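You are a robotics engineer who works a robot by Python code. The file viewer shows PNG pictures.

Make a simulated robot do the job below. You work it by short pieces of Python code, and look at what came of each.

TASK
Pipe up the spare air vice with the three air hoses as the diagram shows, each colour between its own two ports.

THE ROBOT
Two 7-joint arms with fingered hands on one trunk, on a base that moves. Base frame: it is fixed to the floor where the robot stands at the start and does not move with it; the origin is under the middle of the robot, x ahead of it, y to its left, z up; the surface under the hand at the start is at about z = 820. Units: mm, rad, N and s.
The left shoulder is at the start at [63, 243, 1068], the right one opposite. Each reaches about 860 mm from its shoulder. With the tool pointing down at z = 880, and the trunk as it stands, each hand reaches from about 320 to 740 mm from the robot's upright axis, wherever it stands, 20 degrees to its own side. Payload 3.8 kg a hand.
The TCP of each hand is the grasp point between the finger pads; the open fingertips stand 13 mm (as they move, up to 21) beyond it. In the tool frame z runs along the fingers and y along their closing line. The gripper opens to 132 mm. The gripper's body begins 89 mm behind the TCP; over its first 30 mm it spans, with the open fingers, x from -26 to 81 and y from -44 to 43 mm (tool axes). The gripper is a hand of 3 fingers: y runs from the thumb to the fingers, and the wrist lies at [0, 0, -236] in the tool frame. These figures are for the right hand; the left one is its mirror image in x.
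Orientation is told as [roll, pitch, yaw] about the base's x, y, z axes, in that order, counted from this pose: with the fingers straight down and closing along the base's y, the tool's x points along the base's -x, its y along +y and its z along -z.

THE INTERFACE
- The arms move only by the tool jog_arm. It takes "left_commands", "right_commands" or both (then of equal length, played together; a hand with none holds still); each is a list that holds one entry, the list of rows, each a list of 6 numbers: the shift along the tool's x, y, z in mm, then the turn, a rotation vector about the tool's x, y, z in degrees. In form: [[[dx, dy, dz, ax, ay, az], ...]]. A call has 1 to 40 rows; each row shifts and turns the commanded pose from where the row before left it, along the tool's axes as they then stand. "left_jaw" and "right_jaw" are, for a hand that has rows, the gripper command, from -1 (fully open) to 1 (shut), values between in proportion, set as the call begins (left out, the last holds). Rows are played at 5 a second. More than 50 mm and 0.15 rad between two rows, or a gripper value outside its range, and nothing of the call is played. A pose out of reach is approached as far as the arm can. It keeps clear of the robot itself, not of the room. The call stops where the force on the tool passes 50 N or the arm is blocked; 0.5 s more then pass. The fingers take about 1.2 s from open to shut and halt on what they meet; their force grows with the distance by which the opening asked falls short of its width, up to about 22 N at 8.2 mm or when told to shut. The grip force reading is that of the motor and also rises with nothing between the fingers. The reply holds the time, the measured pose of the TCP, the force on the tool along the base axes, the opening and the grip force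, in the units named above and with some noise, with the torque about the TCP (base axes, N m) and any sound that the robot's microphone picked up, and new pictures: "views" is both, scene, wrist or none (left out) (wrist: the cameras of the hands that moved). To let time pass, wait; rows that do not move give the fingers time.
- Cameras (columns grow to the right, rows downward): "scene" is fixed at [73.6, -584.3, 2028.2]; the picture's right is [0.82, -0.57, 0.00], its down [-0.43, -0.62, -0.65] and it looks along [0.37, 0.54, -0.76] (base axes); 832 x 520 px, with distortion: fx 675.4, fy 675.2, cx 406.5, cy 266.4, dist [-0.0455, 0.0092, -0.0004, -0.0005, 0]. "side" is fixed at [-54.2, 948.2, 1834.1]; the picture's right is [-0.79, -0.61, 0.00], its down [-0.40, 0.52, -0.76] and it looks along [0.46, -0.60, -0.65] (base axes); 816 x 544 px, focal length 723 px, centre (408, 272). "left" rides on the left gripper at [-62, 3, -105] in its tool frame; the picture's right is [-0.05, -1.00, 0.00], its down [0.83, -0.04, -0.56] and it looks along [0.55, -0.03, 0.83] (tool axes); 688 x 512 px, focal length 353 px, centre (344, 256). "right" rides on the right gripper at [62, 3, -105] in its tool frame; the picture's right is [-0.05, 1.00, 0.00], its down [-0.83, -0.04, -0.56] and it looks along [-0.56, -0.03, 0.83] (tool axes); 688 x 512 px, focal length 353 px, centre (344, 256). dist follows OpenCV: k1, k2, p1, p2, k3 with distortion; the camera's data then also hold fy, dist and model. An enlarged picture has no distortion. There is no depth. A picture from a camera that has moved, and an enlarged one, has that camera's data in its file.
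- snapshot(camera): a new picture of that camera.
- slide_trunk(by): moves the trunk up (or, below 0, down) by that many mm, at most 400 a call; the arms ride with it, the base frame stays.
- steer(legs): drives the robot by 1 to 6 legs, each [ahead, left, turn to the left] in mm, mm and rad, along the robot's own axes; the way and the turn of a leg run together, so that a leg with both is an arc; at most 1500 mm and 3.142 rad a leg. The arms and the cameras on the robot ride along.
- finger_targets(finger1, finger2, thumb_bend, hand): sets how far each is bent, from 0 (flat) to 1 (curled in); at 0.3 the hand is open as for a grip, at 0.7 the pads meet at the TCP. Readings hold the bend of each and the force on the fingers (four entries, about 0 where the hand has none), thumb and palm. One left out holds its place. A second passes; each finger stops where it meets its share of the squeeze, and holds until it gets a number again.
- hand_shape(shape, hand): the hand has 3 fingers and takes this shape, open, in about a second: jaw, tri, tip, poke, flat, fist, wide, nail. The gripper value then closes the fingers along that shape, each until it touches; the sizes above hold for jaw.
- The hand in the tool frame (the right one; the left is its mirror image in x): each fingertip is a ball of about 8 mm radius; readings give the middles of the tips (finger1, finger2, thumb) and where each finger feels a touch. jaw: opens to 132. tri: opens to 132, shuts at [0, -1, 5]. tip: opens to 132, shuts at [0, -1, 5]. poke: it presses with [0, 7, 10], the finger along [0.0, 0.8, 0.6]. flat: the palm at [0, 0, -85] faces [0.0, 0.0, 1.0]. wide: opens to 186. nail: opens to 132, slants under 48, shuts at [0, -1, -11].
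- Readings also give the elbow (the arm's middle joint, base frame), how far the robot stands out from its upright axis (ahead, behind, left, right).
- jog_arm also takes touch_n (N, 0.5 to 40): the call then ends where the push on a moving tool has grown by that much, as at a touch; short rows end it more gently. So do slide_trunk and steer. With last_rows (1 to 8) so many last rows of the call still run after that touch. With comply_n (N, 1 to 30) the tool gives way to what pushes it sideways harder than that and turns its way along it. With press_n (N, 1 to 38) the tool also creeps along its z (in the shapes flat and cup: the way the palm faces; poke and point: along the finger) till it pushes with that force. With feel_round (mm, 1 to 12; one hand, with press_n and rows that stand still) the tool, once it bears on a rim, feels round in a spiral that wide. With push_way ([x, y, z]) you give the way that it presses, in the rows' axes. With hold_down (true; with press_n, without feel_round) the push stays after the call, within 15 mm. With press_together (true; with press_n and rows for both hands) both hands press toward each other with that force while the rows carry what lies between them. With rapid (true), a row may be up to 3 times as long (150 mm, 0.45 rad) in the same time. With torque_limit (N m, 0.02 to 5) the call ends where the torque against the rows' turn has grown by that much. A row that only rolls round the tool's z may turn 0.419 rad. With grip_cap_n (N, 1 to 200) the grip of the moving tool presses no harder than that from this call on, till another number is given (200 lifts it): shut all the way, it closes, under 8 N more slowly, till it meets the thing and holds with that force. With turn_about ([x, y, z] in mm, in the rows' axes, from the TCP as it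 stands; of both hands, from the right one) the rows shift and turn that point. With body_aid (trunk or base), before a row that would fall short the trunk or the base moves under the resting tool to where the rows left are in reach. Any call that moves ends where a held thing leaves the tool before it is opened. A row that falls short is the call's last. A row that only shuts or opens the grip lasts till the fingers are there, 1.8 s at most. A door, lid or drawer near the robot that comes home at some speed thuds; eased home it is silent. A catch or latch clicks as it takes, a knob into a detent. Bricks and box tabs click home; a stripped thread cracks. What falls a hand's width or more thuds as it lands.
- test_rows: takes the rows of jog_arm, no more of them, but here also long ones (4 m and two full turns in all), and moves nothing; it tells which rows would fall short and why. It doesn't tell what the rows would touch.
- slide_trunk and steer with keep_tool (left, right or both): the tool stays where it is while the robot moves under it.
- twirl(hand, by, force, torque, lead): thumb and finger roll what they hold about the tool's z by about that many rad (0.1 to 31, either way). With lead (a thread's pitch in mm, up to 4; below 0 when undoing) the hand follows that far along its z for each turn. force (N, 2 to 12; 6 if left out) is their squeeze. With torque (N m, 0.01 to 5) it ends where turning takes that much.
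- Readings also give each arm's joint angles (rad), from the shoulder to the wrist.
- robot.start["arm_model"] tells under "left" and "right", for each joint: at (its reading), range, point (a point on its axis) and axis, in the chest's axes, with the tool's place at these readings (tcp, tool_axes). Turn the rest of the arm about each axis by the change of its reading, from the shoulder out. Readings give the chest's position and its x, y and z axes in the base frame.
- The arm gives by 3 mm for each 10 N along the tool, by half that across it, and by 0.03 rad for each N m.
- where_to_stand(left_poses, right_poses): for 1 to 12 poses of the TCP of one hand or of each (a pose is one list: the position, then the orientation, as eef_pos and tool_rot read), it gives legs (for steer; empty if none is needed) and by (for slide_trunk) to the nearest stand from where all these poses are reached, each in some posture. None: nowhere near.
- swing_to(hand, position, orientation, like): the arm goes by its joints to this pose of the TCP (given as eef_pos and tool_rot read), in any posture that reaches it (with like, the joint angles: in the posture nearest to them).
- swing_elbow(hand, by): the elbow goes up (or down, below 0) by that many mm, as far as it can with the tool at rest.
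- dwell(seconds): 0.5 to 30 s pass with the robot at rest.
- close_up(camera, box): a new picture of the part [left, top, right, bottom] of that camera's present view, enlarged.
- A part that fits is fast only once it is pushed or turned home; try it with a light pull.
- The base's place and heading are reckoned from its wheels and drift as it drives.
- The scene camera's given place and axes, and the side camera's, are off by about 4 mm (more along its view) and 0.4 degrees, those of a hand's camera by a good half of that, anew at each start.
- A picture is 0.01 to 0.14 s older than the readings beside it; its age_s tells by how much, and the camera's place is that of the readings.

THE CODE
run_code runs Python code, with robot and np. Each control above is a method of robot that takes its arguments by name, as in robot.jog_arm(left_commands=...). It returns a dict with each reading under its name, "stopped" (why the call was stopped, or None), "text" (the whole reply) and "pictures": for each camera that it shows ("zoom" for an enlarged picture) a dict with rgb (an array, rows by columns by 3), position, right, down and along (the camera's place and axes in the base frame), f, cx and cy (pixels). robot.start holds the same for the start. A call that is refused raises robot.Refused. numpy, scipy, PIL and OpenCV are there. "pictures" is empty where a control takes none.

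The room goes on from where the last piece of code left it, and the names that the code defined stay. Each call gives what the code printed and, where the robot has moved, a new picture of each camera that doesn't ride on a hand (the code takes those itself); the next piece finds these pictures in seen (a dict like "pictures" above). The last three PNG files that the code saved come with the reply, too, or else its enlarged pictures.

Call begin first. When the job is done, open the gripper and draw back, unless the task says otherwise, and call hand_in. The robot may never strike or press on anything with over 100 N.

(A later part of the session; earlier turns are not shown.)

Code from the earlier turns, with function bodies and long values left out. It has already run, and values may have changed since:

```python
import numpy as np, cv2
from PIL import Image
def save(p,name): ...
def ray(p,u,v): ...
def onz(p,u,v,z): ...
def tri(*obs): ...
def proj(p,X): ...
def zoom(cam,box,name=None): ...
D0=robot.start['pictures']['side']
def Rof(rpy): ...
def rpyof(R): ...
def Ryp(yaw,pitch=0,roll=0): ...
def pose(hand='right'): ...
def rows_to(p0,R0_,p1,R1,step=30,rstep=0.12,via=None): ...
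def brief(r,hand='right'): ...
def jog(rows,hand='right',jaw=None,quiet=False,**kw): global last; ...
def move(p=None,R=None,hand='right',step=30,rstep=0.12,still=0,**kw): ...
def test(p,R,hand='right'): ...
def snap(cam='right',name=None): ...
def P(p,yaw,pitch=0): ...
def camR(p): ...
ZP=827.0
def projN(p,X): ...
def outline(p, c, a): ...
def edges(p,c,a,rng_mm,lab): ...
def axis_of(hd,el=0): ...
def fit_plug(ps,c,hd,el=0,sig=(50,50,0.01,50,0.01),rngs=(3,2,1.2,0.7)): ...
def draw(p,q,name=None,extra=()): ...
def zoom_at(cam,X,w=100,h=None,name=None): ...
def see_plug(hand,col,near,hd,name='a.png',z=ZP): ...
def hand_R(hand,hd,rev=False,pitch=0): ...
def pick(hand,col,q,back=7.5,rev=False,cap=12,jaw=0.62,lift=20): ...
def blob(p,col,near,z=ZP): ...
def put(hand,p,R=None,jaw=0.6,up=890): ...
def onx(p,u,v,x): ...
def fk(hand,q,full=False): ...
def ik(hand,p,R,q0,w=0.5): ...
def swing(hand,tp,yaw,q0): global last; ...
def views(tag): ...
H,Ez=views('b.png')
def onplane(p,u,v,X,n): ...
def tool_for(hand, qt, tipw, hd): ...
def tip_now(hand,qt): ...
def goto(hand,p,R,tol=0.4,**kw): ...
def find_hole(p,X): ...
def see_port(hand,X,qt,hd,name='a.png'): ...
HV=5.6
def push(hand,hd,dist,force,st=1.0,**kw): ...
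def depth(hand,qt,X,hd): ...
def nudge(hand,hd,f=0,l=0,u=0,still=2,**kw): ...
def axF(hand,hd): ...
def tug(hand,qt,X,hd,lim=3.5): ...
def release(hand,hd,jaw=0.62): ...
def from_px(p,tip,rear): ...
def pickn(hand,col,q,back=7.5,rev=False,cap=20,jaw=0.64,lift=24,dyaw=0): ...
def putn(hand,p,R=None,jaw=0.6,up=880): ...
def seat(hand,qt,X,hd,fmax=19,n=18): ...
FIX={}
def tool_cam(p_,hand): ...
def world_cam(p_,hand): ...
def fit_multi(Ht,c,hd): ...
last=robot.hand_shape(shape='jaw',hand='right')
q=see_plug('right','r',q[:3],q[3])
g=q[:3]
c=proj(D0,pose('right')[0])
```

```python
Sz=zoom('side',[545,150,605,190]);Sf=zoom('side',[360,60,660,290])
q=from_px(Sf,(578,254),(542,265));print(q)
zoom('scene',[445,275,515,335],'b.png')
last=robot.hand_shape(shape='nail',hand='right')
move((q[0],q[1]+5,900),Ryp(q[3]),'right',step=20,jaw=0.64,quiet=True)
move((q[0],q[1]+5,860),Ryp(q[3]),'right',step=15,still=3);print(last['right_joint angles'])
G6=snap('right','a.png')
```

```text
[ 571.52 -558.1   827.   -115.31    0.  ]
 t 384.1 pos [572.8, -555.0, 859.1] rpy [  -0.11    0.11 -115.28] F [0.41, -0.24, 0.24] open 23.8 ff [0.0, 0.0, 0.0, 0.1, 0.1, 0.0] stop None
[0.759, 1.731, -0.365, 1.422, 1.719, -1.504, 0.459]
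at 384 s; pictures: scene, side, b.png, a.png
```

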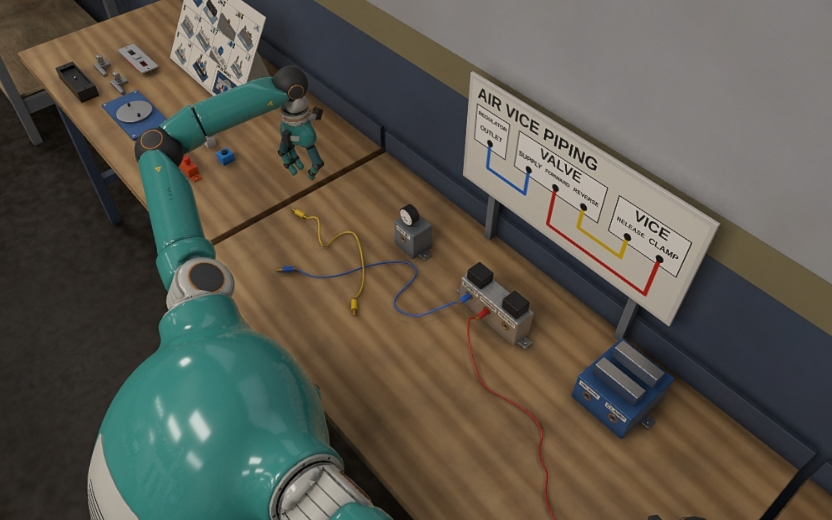

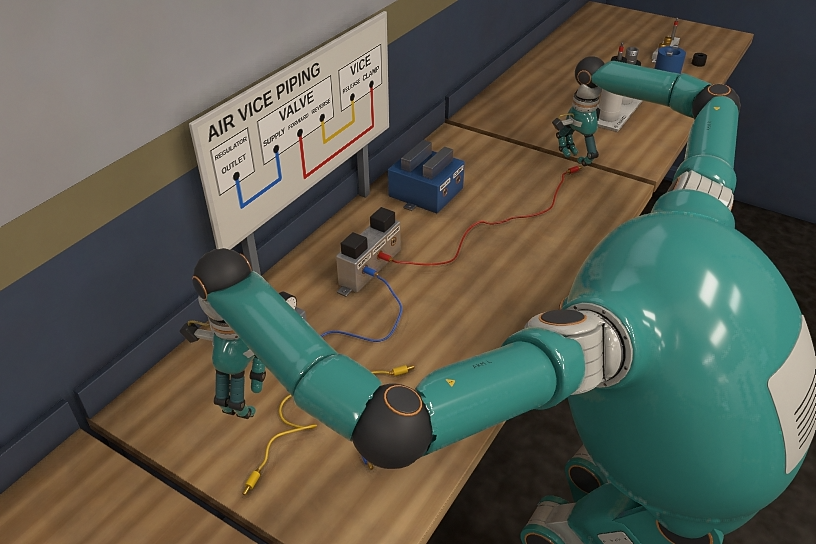

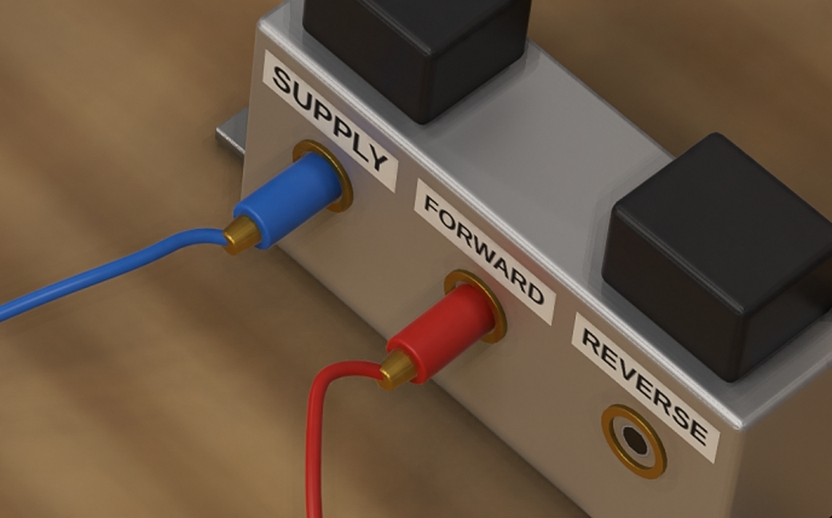

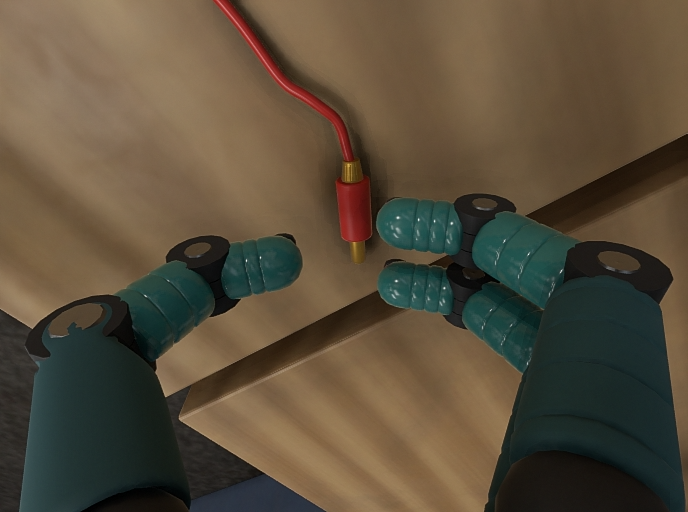

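```python
print('left ref',fit_multi(tool_cam(H,'left'),[6.5,1,-11.5],-6))
def pickn(hand,col,q,back=8.0,rev=False,cap=20,jaw=0.64,lift=24,dyaw=0,ty=-1.0):
    fw=1 if (hand=='left')!=rev else -1
    a=axis_of(q[3]);g=q[:3]-back*a
    move((g[0],g[1],845),hand_R(hand,q[3]+dyaw,rev),hand,jaw=jaw,step=15,quiet=True)
    move((g[0],g[1],833),hand_R(hand,q[3]+dyaw,rev),hand,step=8,still=3,quiet=True)
    q=see_plug(hand,col,q[:3],q[3],'a.png');a=axis_of(q[3]);g=q[:3]-back*a
    move((g[0],g[1],822),hand_R(hand,q[3]+dyaw,rev),hand,step=5,still=3,quiet=True)
    for k in range(4):
        jog([[0,0,1.2,0,0,0]]*9,hand,touch_n=3,quiet=True) if True else None
        p,R=pose(hand)
        if p[2]>818.8: print('stopped high');zoom(hand,[220,180,470,366],'b.png');return None
        Ht=tool_cam(zoom(hand,[220,180,470,366]),hand);c=R.T@(q[:3]-p);w=R.T@a
        qq=fit_multi(Ht,[c[0],c[1],p[2]-ZP],np.degrees(np.arctan2(w[1],w[0])));ex,ey=qq[0]-fw*back,qq[1]-ty
        print('  down',qq,'err %.1f %.1f'%(ex,ey));draw(Ht,qq,'a.png')
        if (abs(ex)<0.7 and abs(ey)<2.0) or k==3: break
        jog([[0,0,-4,0,0,0],[float(ex),float(ey)*0.7,0,0,0,0],[0]*6,[0]*6],hand,quiet=True)
    jog([[0]*6]*3,hand,jaw=1.0,grip_cap_n=10,press_n=3,quiet=True)
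    zg=pose(hand)[0][2]
    jog([[0,0,-8,0,0,0]]*(lift//8)+[[0]*6],hand,quiet=True)
    jog([[0]*6]*3,hand,jaw=1.0,grip_cap_n=cap)
    print('zg',zg,last[hand+'_fingertips'],last.get(hand+'_touch'))
    Ht=tool_cam(zoom(hand,[220,180,470,366]),hand)
    qt=fit_multi(Ht,[qq[0],ty,zg-ZP],qq[3]);draw(Ht,qt,'b.png');print('in hand',qt)
    return qt
_brief=brief
def brief(r,hand='right'):
    h=hand+'_'
    print(' t',r['t'],'pos',r[h+'eef_pos'],'rpy',np.degrees(r[h+'tool_rot']),'F',r.get(h+'mean force',r[h+'ft_force']),'open',r[h+'opening'],'ff',r[h+'finger forces'],'STOP' if r['stopped'] else '')
    for l in r['text'].split('\n'):
        if not l.startswith(('t:','left_','right_','trunk','robot x','stands','chest','right joints','left joints')): print('   >',l[:130])
q=from_px(G6,(359,261),(351,163));print(q)
qt=pickn('right','r',q,back=7.8,dyaw=3)
```

```text
left ref [  3.89   3.16 -11.5   -5.98   0.  ]
[ 573.3  -559.75  827.   -113.12    0.  ]
plug [ 573.7  -560.26  827.   -113.7     0.  ] blob [ 572.53 -562.43  827.  ]
 t 389.1 pos [577.3, -553.6, 817.7] rpy [   0.23    0.   -110.75] F [0.7, 1.3, 1.5] open 24.0 ff [0.1, 0.1, 0.1, 0.1, 0.9, 0.0] STOP
   > stopped in row 8 (right hand): the force on the tool changed by as much as was asked; the commanded pose now lies on the row's lin
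  down [  -8.76    0.08   -9.3  -177.1    -0.  ] err -1.0 1.1
 t 391.6 pos [576.0, -555.9, 818.0] rpy [   0.23    0.   -110.75] F [-0.6, -0.8, 0.9] open 24.0 ff [0.0, 0.0, 0.0, 0.1, 0.6, 0.0] STOP
   > stopped in row 5 (right hand): the force on the tool changed by as much as was asked; the commanded pose now lies on the row's lin
  down [  -6.77    0.08   -9.   -177.11   -0.  ] err 1.0 1.1
 t 394.2 pos [577.6, -554.9, 816.4] rpy [   0.23    0.   -110.75] F [-0.2, 0.3, 0.5] open 24.2 ff [0.3, 0.0, 0.1, 0.0, 0.1, 0.1] STOP
   > stopped in row 6 (right hand): the force on the tool changed by as much as was asked; the commanded pose now lies on the row's lin
  down [  -6.86   -0.86  -10.6  -177.17   -0.  ] err 0.9 0.1
 t 396.9 pos [578.0, -554.0, 817.0] rpy [   0.23    0.   -110.87] F [0.1, 0.2, 1.2] open 23.8 ff [0.6, 0.1, 0.1, 0.2, 0.0, 0.0] STOP
   > stopped in row 6 (right hand): the force on the tool changed by as much as was asked; the commanded pose now lies on the row's lin
  down [  -8.66   -1.12  -10.   -177.16   -0.  ] err -0.9 -0.1
 t 400.2 pos [578.6, -553.1, 837.7] rpy [   0.23    0.   -110.81] F [-0.21, -0.11, -0.06] open 7.3 ff [7.9, 8.8, 0.0, 0.1, 16.5, 0.1] 
zg 816.5 [[12.7, 8.5, -12.7], [-12.3, 11.3, -11.9], [0.0, -12.6, -13.4]] [[11.2, 4.1, -11.3], [-10.9, 5.8, -11.6], [0.7, -6.8, -10.5]]
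in hand [  -8.3    -2.08  -10.5  -175.79   -0.  ]
at 400 s; pictures: scene, side, a.png, b.png
```

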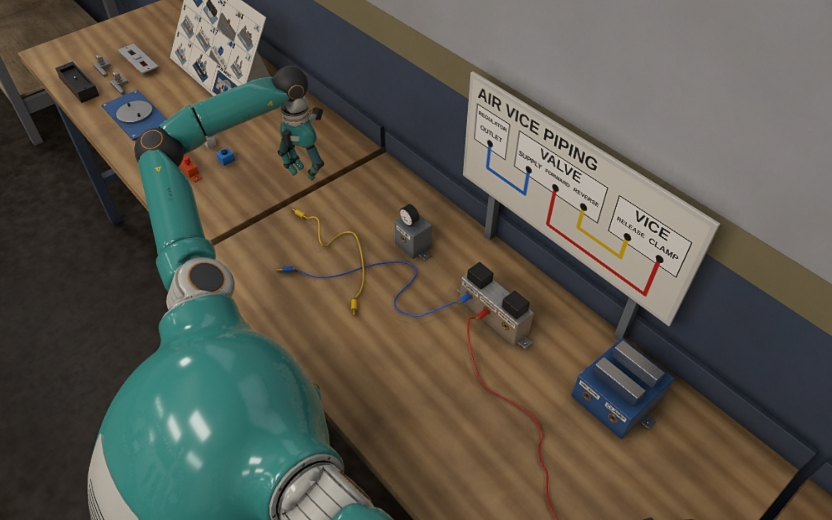

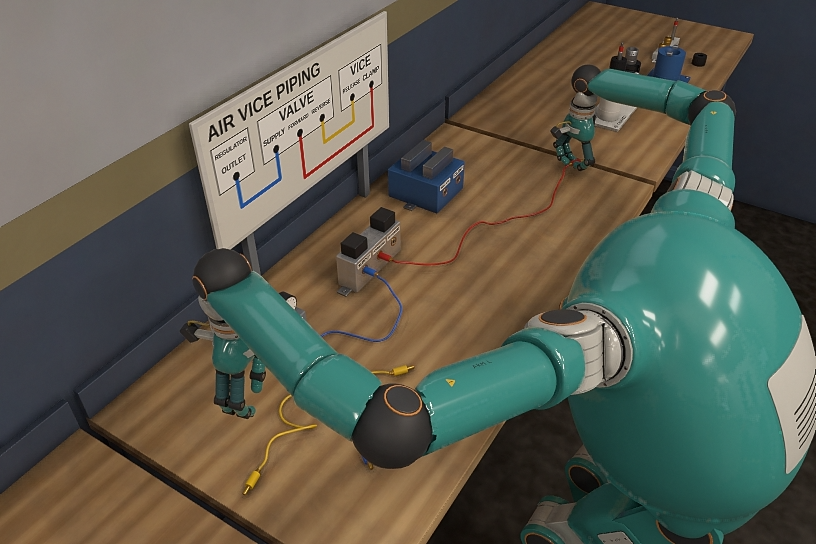

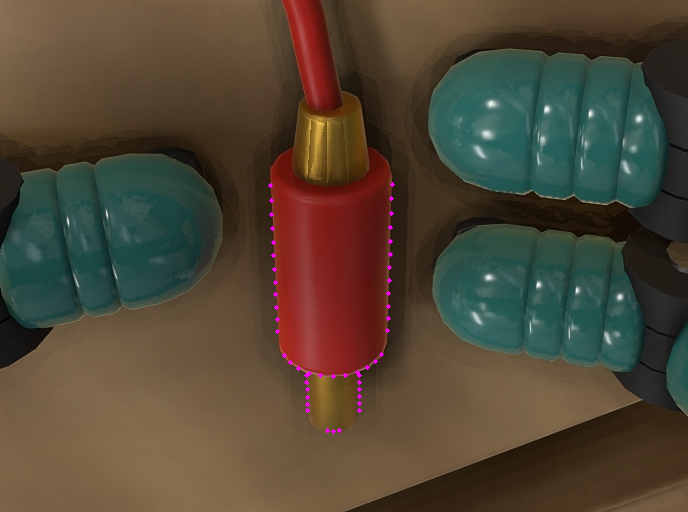

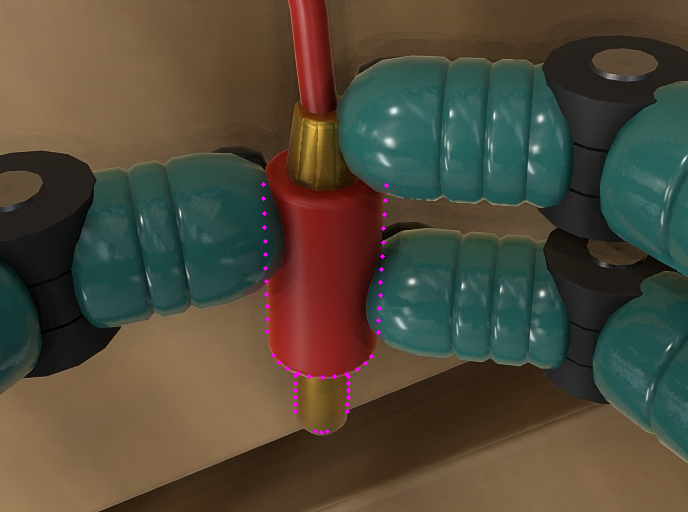

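```python
Ht=tool_cam(zoom('right',[220,180,470,366]),'right');qt=fit_plug(Ht,np.array([qt[0],qt[1],-11.3]),qt[3],0,sig=(5,5,0.01,10,0.01));print(qt)
for tp,yaw in [((470,-510,890),-80),((460,-400,960),-30),((540,-330,950),0),((650,-308,880),8)]:
    move(tp,Ryp(yaw),'right',step=15,quiet=True);print(last['right_joint angles'],last['right_eef_pos'])
jog([[0]*6]*3,'right')
G7=snap('right','a.png');zoom('side',[360,140,600,320],'b.png')
```

```text
[  -7.53   -2.17  -11.3  -176.32   -0.  ]
[0.695, 2.354, -0.785, 1.904, 2.248, -0.984, -0.253] [469.5, -510.9, 890.1]
[1.011, 2.339, -0.613, 2.164, 2.155, -1.271, -0.675] [460.5, -398.9, 961.4]
[1.183, 1.613, -0.363, 2.028, 1.78, -1.822, -0.778] [540.7, -331.4, 948.2]
[1.403, 1.288, -0.686, 1.665, 1.499, -1.782, -1.033] [650.4, -308.0, 879.1]
 t 410.0 pos [650.1, -308.2, 879.1] rpy [ 0.   -0.23  7.85] F [-0.11, 0.22, 0.06] open 6.7 ff [7.3, 9.0, 0.0, 0.0, 16.4, 0.0]
at 410 s; pictures: scene, side, a.png, b.png
```

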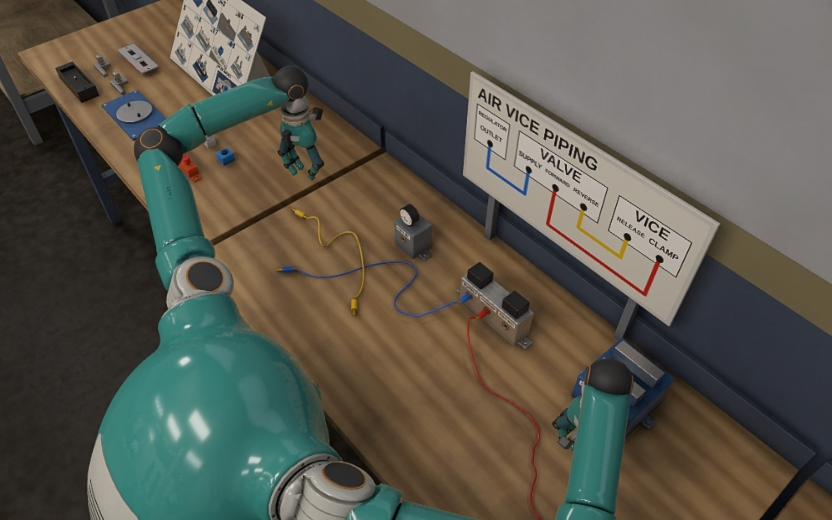

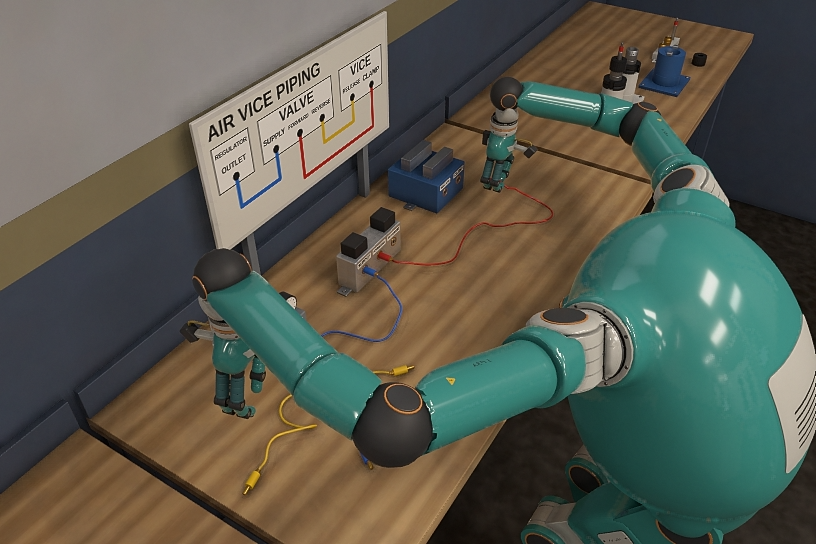

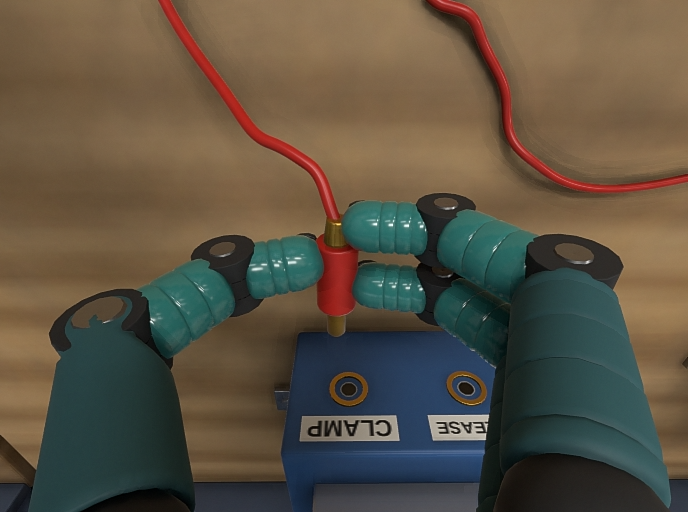

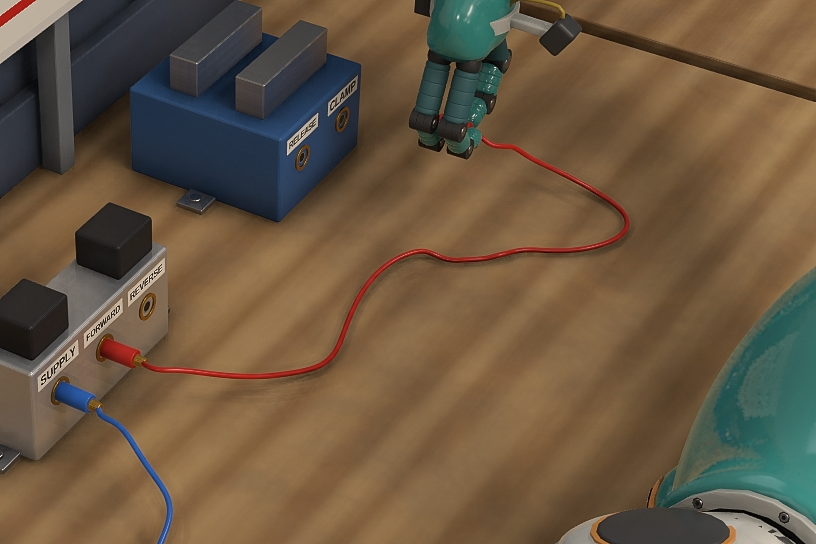

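```python
G7w=world_cam(G7,'right')
e1,e2=onz(G7w,298,332,820),onz(G7w,455,336,820);d=e2-e1;print(e1,e2,np.degrees(np.arctan2(-d[0],d[1])))
c1,c2=onz(G7w,349,389,865),onz(G7w,467,389,865);d=c2-c1;print(c1,c2,np.degrees(np.arctan2(-d[0],d[1])),onplane(G7w,349,389,e1,axis_of(5.6)))
def see_port(hand,X,qt,hd,name='a.png'):
    global last
    last=robot.dwell(seconds=0.5)
    Hh=zoom(hand,[240,190,450,380]);Ht=tool_cam(Hh,hand)
    q2=fit_plug(Ht,qt[:3],qt[3],qt[4],sig=(5,5,0.01,10,0.01),rngs=(1.5,1,0.7))
    Pz=world_cam(zoom_at(hand,X,55),hand);u,wd,ht=find_hole(Pz,X)
    n=axis_of(hd);a=onplane(Pz,*u,X,n);b=onz(Pz,*u,X[2])
    print('in hand',q2,'hole px',u,'size',round(wd,1),round(ht,1),'on plane',a,'on z',b,'tip',tip_now(hand,q2))
    im=draw(Pz,None,None,[a]);Image.fromarray(np.hstack([draw(Ht,q2),im])).save(name)
    return q2,a,b,Pz
PC=c1.copy();PR=c2.copy()
p,R=tool_for('right',qt,PC-14*axis_of(HV),HV);goto('right',p,R,step=8,tol=0.8)
qt,ha,hb,Pz=see_port('right',PC,qt,HV);depth('right',qt,hb,HV)
```

```text
[ 760.25 -328.38  820.  ] [ 755.41 -225.16  820.  ] 2.6855158292121337
[ 754.31 -296.09  865.  ] [ 749.04 -232.22  865.  ] 4.7174962089817845 [ 757.06 -295.81  863.04]
 t 414.3 pos [705.5, -299.6, 854.5] rpy [0.   0.11 9.45] F [0.31, 0.33, -0.3] open 6.7 ff [7.3, 8.9, 0.0, 0.1, 16.5, 0.1] 
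in hand [  -6.98   -2.4   -11.3  -176.22   -0.  ] hole px [344.9  259.43] size 7.9 6.1 on plane [ 754.29 -295.81  866.68] on z [ 756.29 -295.62  865.  ] tip [ 740.65 -297.97  865.86]
   depth -15.8 lateral -0.8 up 0.9
at 415 s; pictures: scene, side, a.png
```

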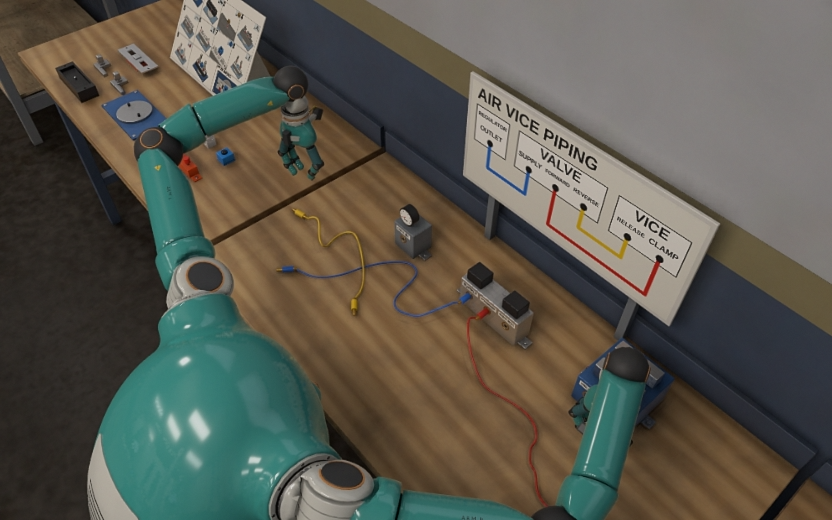

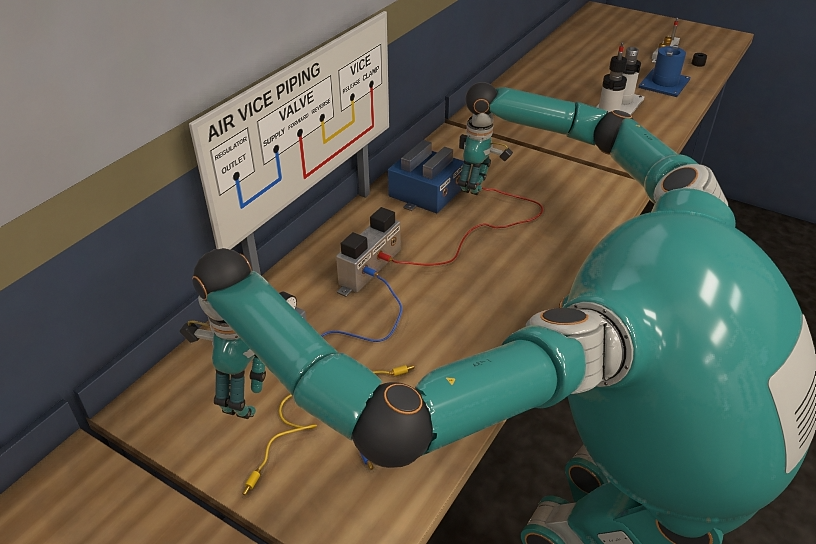

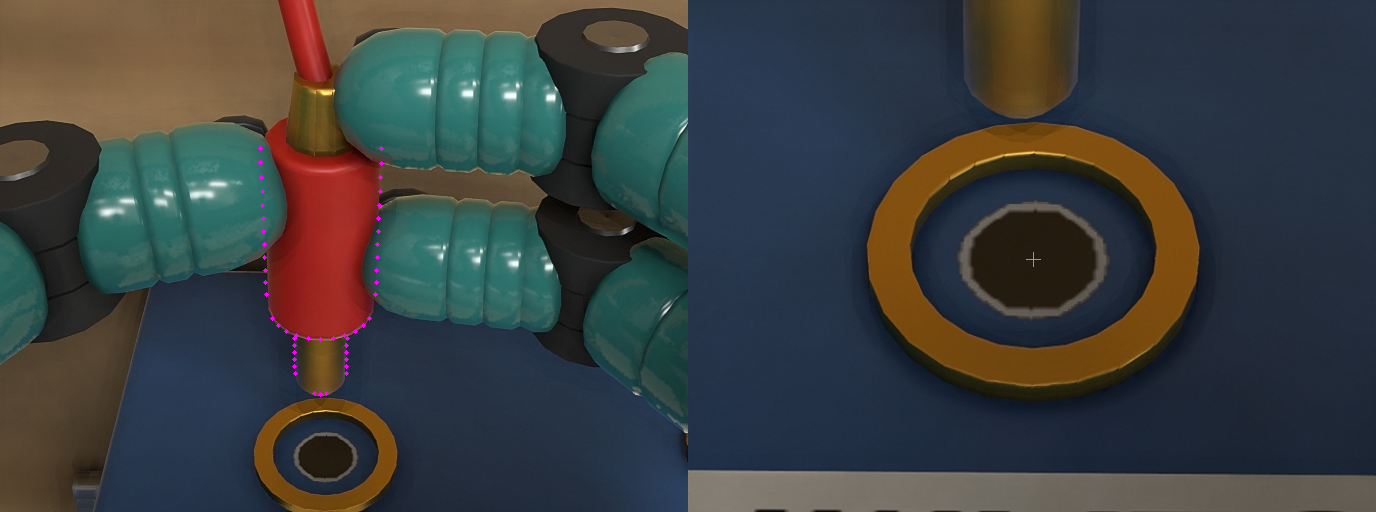

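```python
print('depth of hole from cam',(hb-Pz['position'])@Pz['along'],'by ring',Pz['f']*20.8/331)
l1,l2=onz(Pz,0,470,880),onz(Pz,687,475,880);d=l2-l1;print('face',np.degrees(np.arctan2(-d[0],d[1])))
def offs(hand,qt,X,hd):
    n=axis_of(hd);d=tip_now(hand,qt)-X;return d@n,d@np.cross([0,0,1],n),d[2]
PC=hb.copy();f,l,u=offs('right',qt,PC,HV)
nudge('right',HV,7,-l,-u)
qt,ha,hb,Pz=see_port('right',PC,qt,HV);PC=hb.copy();depth('right',qt,PC,HV)
f,l,u=offs('right',qt,PC,HV)
if max(abs(l),abs(u))>0.5: nudge('right',HV,1,-0.7*l,-0.7*u)
push('right',HV,14,3.5);depth('right',qt,PC,HV)
zoom('right',[240,190,450,380],'b.png')
```

```text
depth of hole from cam 140.96453477437186 by ring 138.6373413897281
face 5.4985267396007345
 t 415.5 pos [712.3, -297.5, 854.2] rpy [0.11 0.11 9.45] F [0.04, -0.17, -0.64] open 6.7 ff [7.3, 8.8, 0.1, 0.0, 16.4, 0.1] 
in hand [  -7.05   -2.41  -11.3  -176.28   -0.  ] hole px [360.65 256.36] size 7.8 5.9 on plane [ 756.28 -295.49  865.22] on z [ 756.52 -295.47  865.  ] tip [ 747.63 -295.74  865.46]
   depth -8.9 lateral 0.6 up 0.5
 t 416.7 pos [713.0, -297.8, 854.2] rpy [0.11 0.06 9.45] F [0.17, 0.33, -0.21] open 6.7 ff [7.3, 8.9, 0.0, 0.0, 16.3, 0.0] 
 t 419.1 pos [719.2, -297.3, 851.8] rpy [0.   0.06 9.34] F [-0.8, -1.0, 0.8] open 6.7 ff [7.3, 9.1, 0.0, 0.1, 16.4, 0.0] STOP
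   > stopped in row 9 (right hand): the force on the tool changed by as much as was asked; the commanded pose now lies on the row's lin
   depth -2.1 lateral -0.1 up -1.9
at 419 s; pictures: scene, side, a.png, b.png
```

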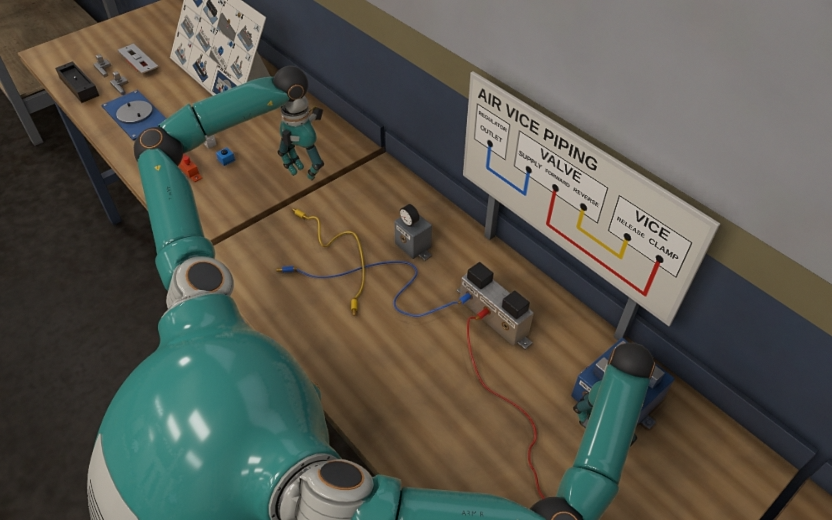

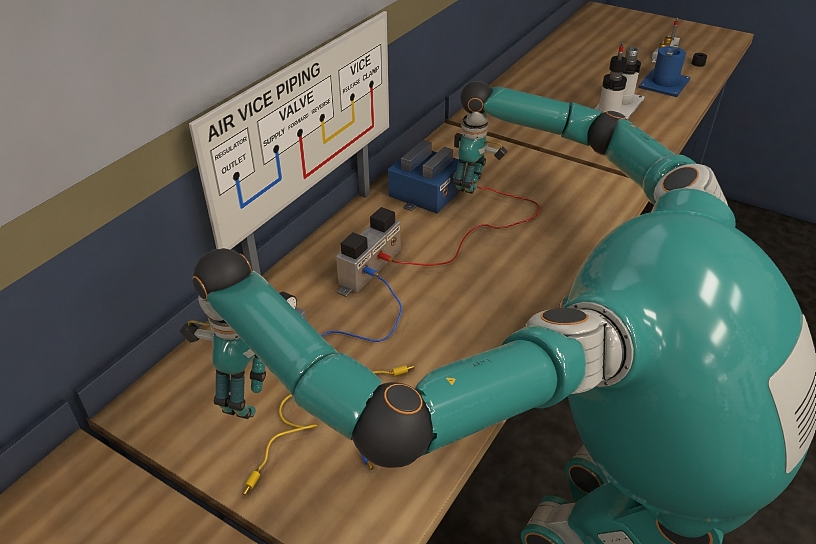

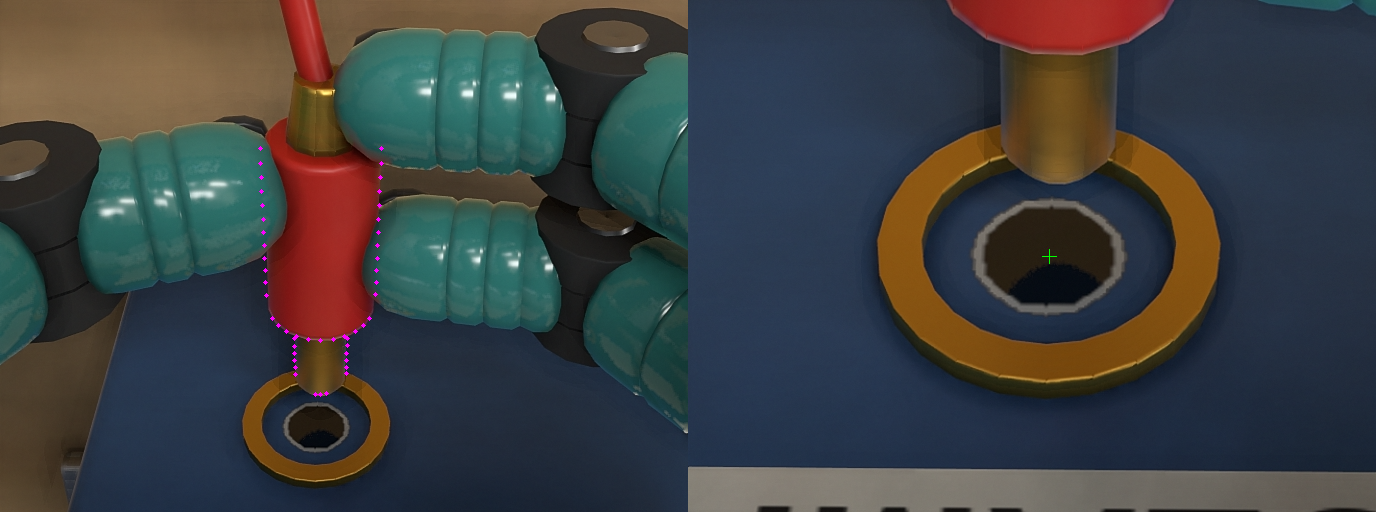

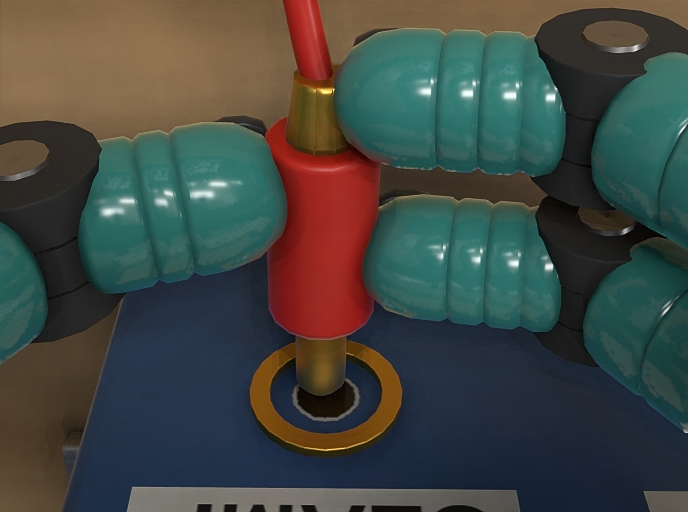

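```python
last=robot.dwell(seconds=0.5)
Wz=world_cam(zoom('right',[240,190,450,380]),'right');T=tip_now('right',qt)
Hh=onplane(Wz,325.7,398.5,T,axis_of(HV));print(Hh,T,offs('right',qt,Hh,HV))
PC=Hh.copy();f,l,u=offs('right',qt,PC,HV)
nudge('right',HV,-2.5,0,0,still=1,quiet=True);nudge('right',HV,0,-l*0.7,-u);depth('right',qt,PC,HV)
push('right',HV,8,3.5);depth('right',qt,PC,HV)
zoom('right',[240,190,450,380],'b.png')
```

```text
[ 754.35 -294.86  865.4 ] [ 754.42 -295.62  863.06] (np.float64(-1.63824784955373e-14), np.float64(-0.7630870629801932), np.float64(-2.334434635821026))
 t 420.8 pos [716.9, -296.9, 854.0] rpy [0.   0.06 9.45] F [-0.15, -0.21, 0.0] open 6.7 ff [7.1, 9.0, 0.1, 0.0, 16.4, 0.0] 
   depth -2.3 lateral -0.2 up -0.1
 t 423.1 pos [721.8, -296.4, 855.0] rpy [0.   0.06 9.45] F [-0.3, -0.3, 0.1] open 6.5 ff [7.0, 9.1, 0.0, 0.0, 16.2, 0.0] STOP
   > stopped in row 8 (right hand): the force on the tool changed by as much as was asked; the commanded pose now lies on the row's lin
   depth 2.7 lateral -0.2 up 0.9
at 423 s; pictures: scene, side, b.png
```

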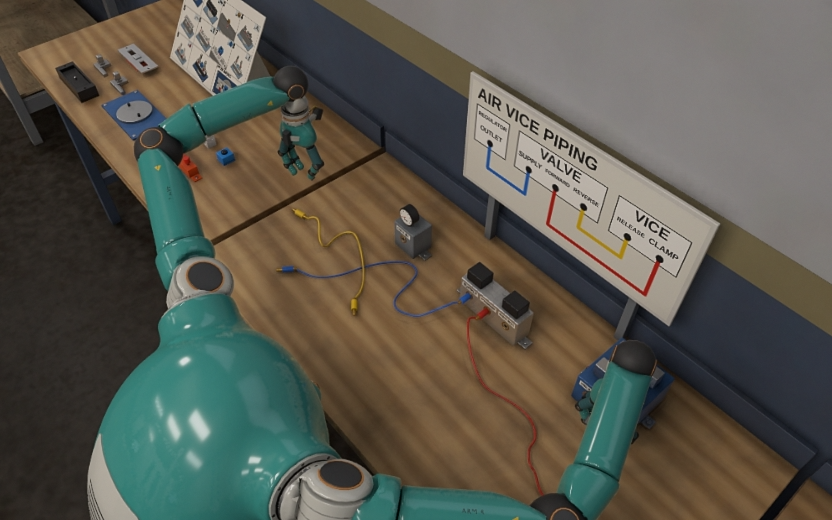

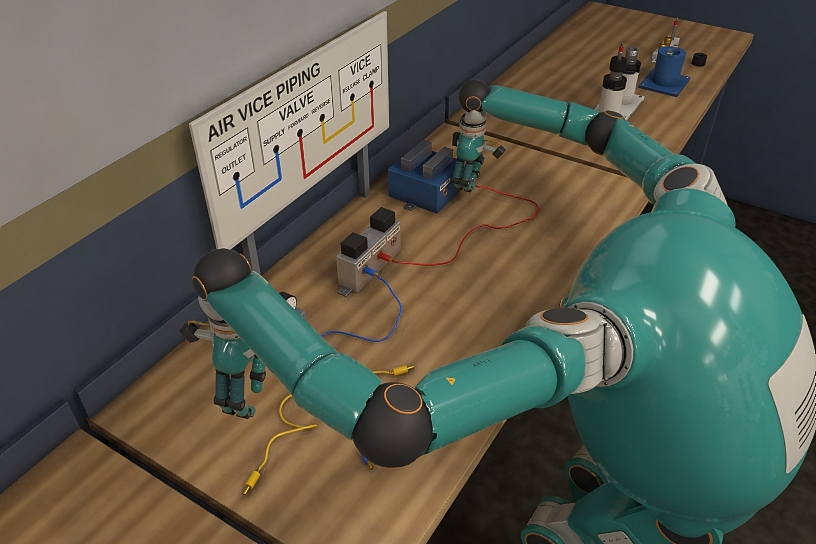

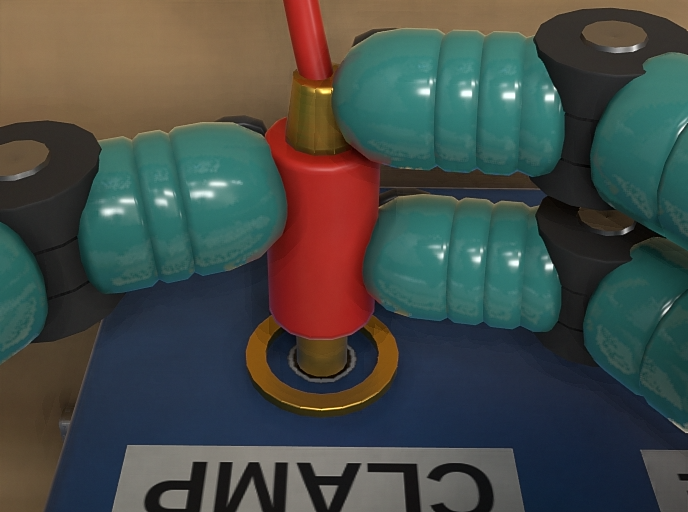

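```python
ok=seat('right',qt,PC,HV,fmax=20);print(ok)
zoom('right',[240,190,450,380],'a.png')
```

```text
F -3.8 side 0.1 up -0.3 depth 2.9 [7.3, 9.4, 0.0, 0.0, 16.5, 0.1] []
   F -3.9 side 0.5 up 0.2 depth 4.9 [7.3, 9.4, 0.0, 0.0, 16.2, 0.0] []
   F -3.2 side -0.2 up -0.1 depth 7.0 [7.4, 9.3, 0.0, 0.1, 16.4, 0.0] []
   F -5.0 side 0.4 up 0.0 depth 8.0 [7.5, 9.2, 0.0, 0.1, 16.4, 0.0] []
   F -6.8 side -0.1 up 0.2 depth 7.6 [7.3, 9.3, 0.0, 0.0, 16.3, 0.1] []
   F -10.0 side 1.0 up 0.7 depth 9.5 [7.4, 9.2, 0.0, 0.0, 16.3, 0.0] []
   F -11.8 side 0.8 up 0.6 depth 10.1 [7.5, 9.9, 0.0, 0.0, 16.1, 0.1] []
   F -14.1 side 0.2 up 1.1 depth 11.2 [7.9, 9.5, 0.0, 0.0, 16.4, 0.0] []
   F -12.0 side 0.2 up 0.5 depth 13.9 [7.4, 9.3, 0.0, 0.0, 16.5, 0.0] []
   F -10.6 side 1.1 up 0.6 depth 14.8 [7.4, 9.9, 0.0, 0.0, 16.1, 0.1] ['heard: snap']
True
at 430 s; pictures: scene, side, a.png
```

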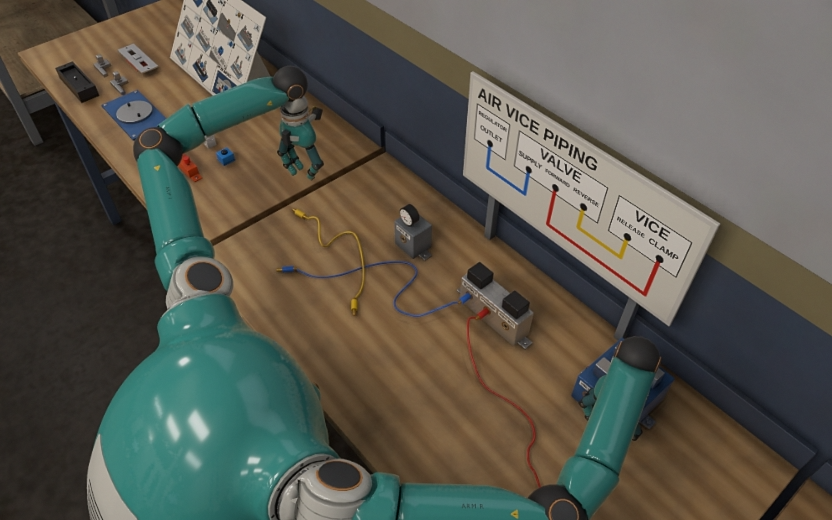

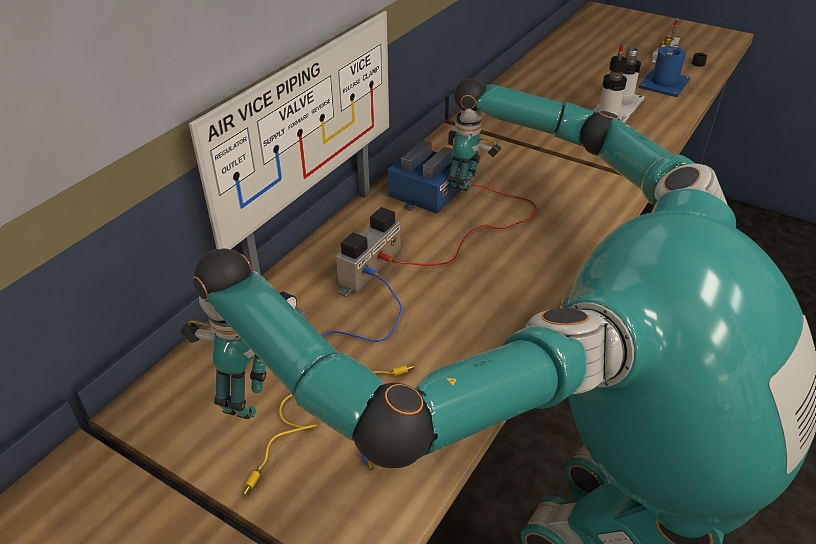

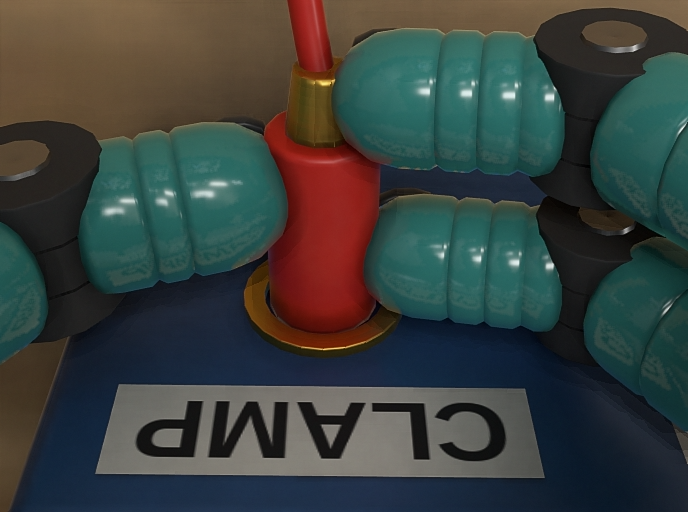

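```python
nudge('right',HV,1.0,quiet=True)
tug('right',qt,PC,HV)
release('right',HV)
zoom_at('right',PC,80,name='b.png')
move((600,-200,950),Ryp(0),'right',quiet=True)
last=robot.hand_shape(shape='nail',hand='left')
move((550,565,920),Ryp(115),'left',jaw=0.64,quiet=True)
move((548,568,865),Ryp(115),'left',step=15,still=3);print(last['left_joint angles'])
F2=snap('left','a.png')
```

```text
F -9.4 depth 15.0 []
   F -4.4 depth 14.7 []
   F -2.8 depth 14.6 []
   F 0.8 depth 14.3 []
   F 3.9 depth 14.4 []
 t 436.4 pos [733.5, -296.6, 855.6] rpy [ 0.06 -0.06  9.45] F [0.46, 0.14, 0.4] open 24.6 ff [0.0, 0.1, 0.1, 0.0, 0.0, 0.1] 
 t 440.0 pos [688.6, -301.3, 917.5] rpy [ 0.06 -0.06  9.45] F [0.2, -0.2, 0.7] open 24.6 ff [0.0, 0.0, 0.1, 0.0, 0.0, 0.0] 
 t 447.4 pos [550.7, 567.3, 864.1] rpy [  0.06  -0.11 114.82] F [0.47, 0.04, -0.29] open 23.4 ff [0.1, 0.0, 0.0, 0.1, 0.0, 0.0] 
[1.408, 1.906, -1.192, 1.627, -1.286, 1.325, 0.52]
at 447 s; pictures: scene, side, b.png, a.png
```

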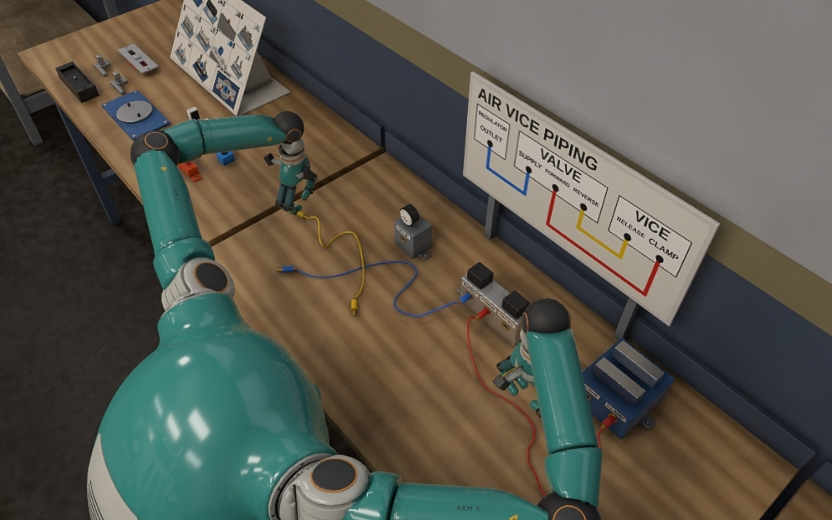

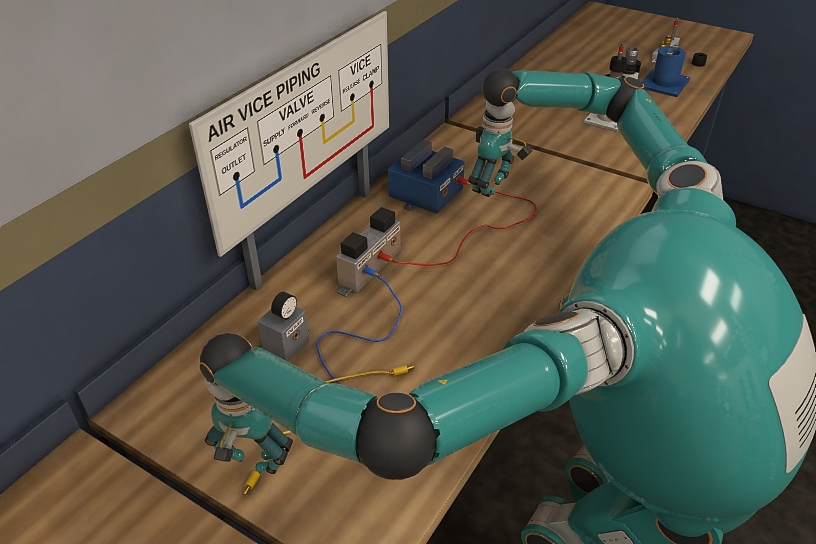

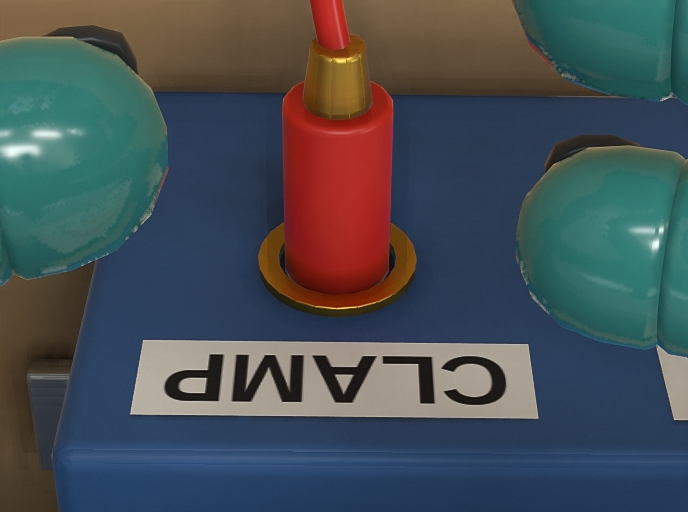

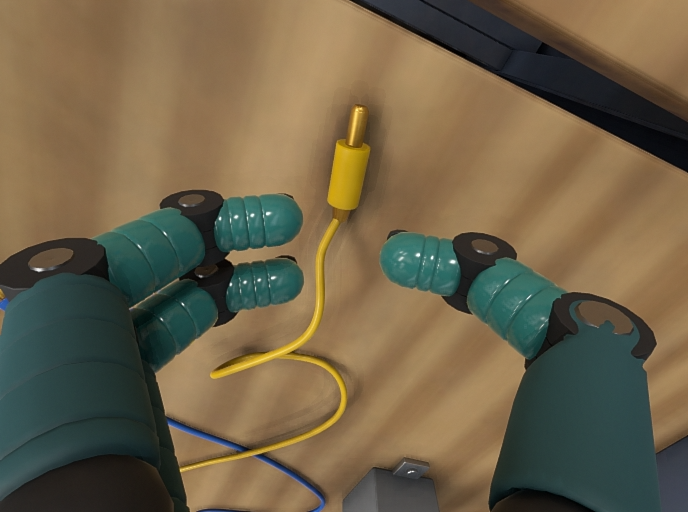

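```python
FIX['left']['position']=np.array([-62,3,-105.])
q=from_px(F2,(359,106),(340,220));print(q)
qt=pickn('left','y',q,back=4,rev=True,cap=14)
if qt is not None:
    move((600,560,850),Ryp(75),'left',step=12,quiet=True)
    putn('left',(650,545),Ryp(48),up=880);print(last['left_joint angles'])
    zoom('scene',[250,170,450,340],'a.png')
```

```text
[547.85 575.94 827.   109.03   0.  ]
plug [547.83 575.39 827.   107.83   0.  ] blob [548.3  573.87 827.  ]
 t 452.5 pos [548.8, 571.7, 816.3] rpy [ -0.29  -0.29 107.54] F [0.4, 0.2, 0.6] open 23.5 ff [0.3, 0.5, 0.0, 0.1, 0.0, 0.1] STOP
   > stopped in row 7 (left hand): the force on the tool changed by as much as was asked; the commanded pose now lies on the row's line
  down [ -4.61  -0.24 -10.7  179.58   0.  ] err -0.6 0.8
 t 456.6 pos [549.8, 571.9, 837.7] rpy [ -0.29  -0.4  107.54] F [-0.02, -0.07, -0.49] open 8.0 ff [5.5, 5.0, 0.0, 0.1, 10.9, 0.1] 
zg 816.3 [[-11.8, 10.4, -11.1], [11.9, 10.9, -11.2], [0.0, -13.7, -11.6]] [[-11.3, 5.5, -10.5], [7.8, 7.6, -11.2], [0.1, -7.9, -11.0]]
in hand [ -4.87  -0.51 -10.7  183.92  -0.  ]
 t 462.4 pos [649.1, 546.3, 817.0] rpy [-0.4  -0.17 48.13] F [0.0, -0.21, 0.54] open 24.9 ff [0.1, 0.0, 0.0, 0.1, 0.1, 0.0] 
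[1.51, 1.566, -1.063, 1.26, -1.443, 1.536, -0.651]
at 464 s; pictures: scene, side, b.png, a.png
```

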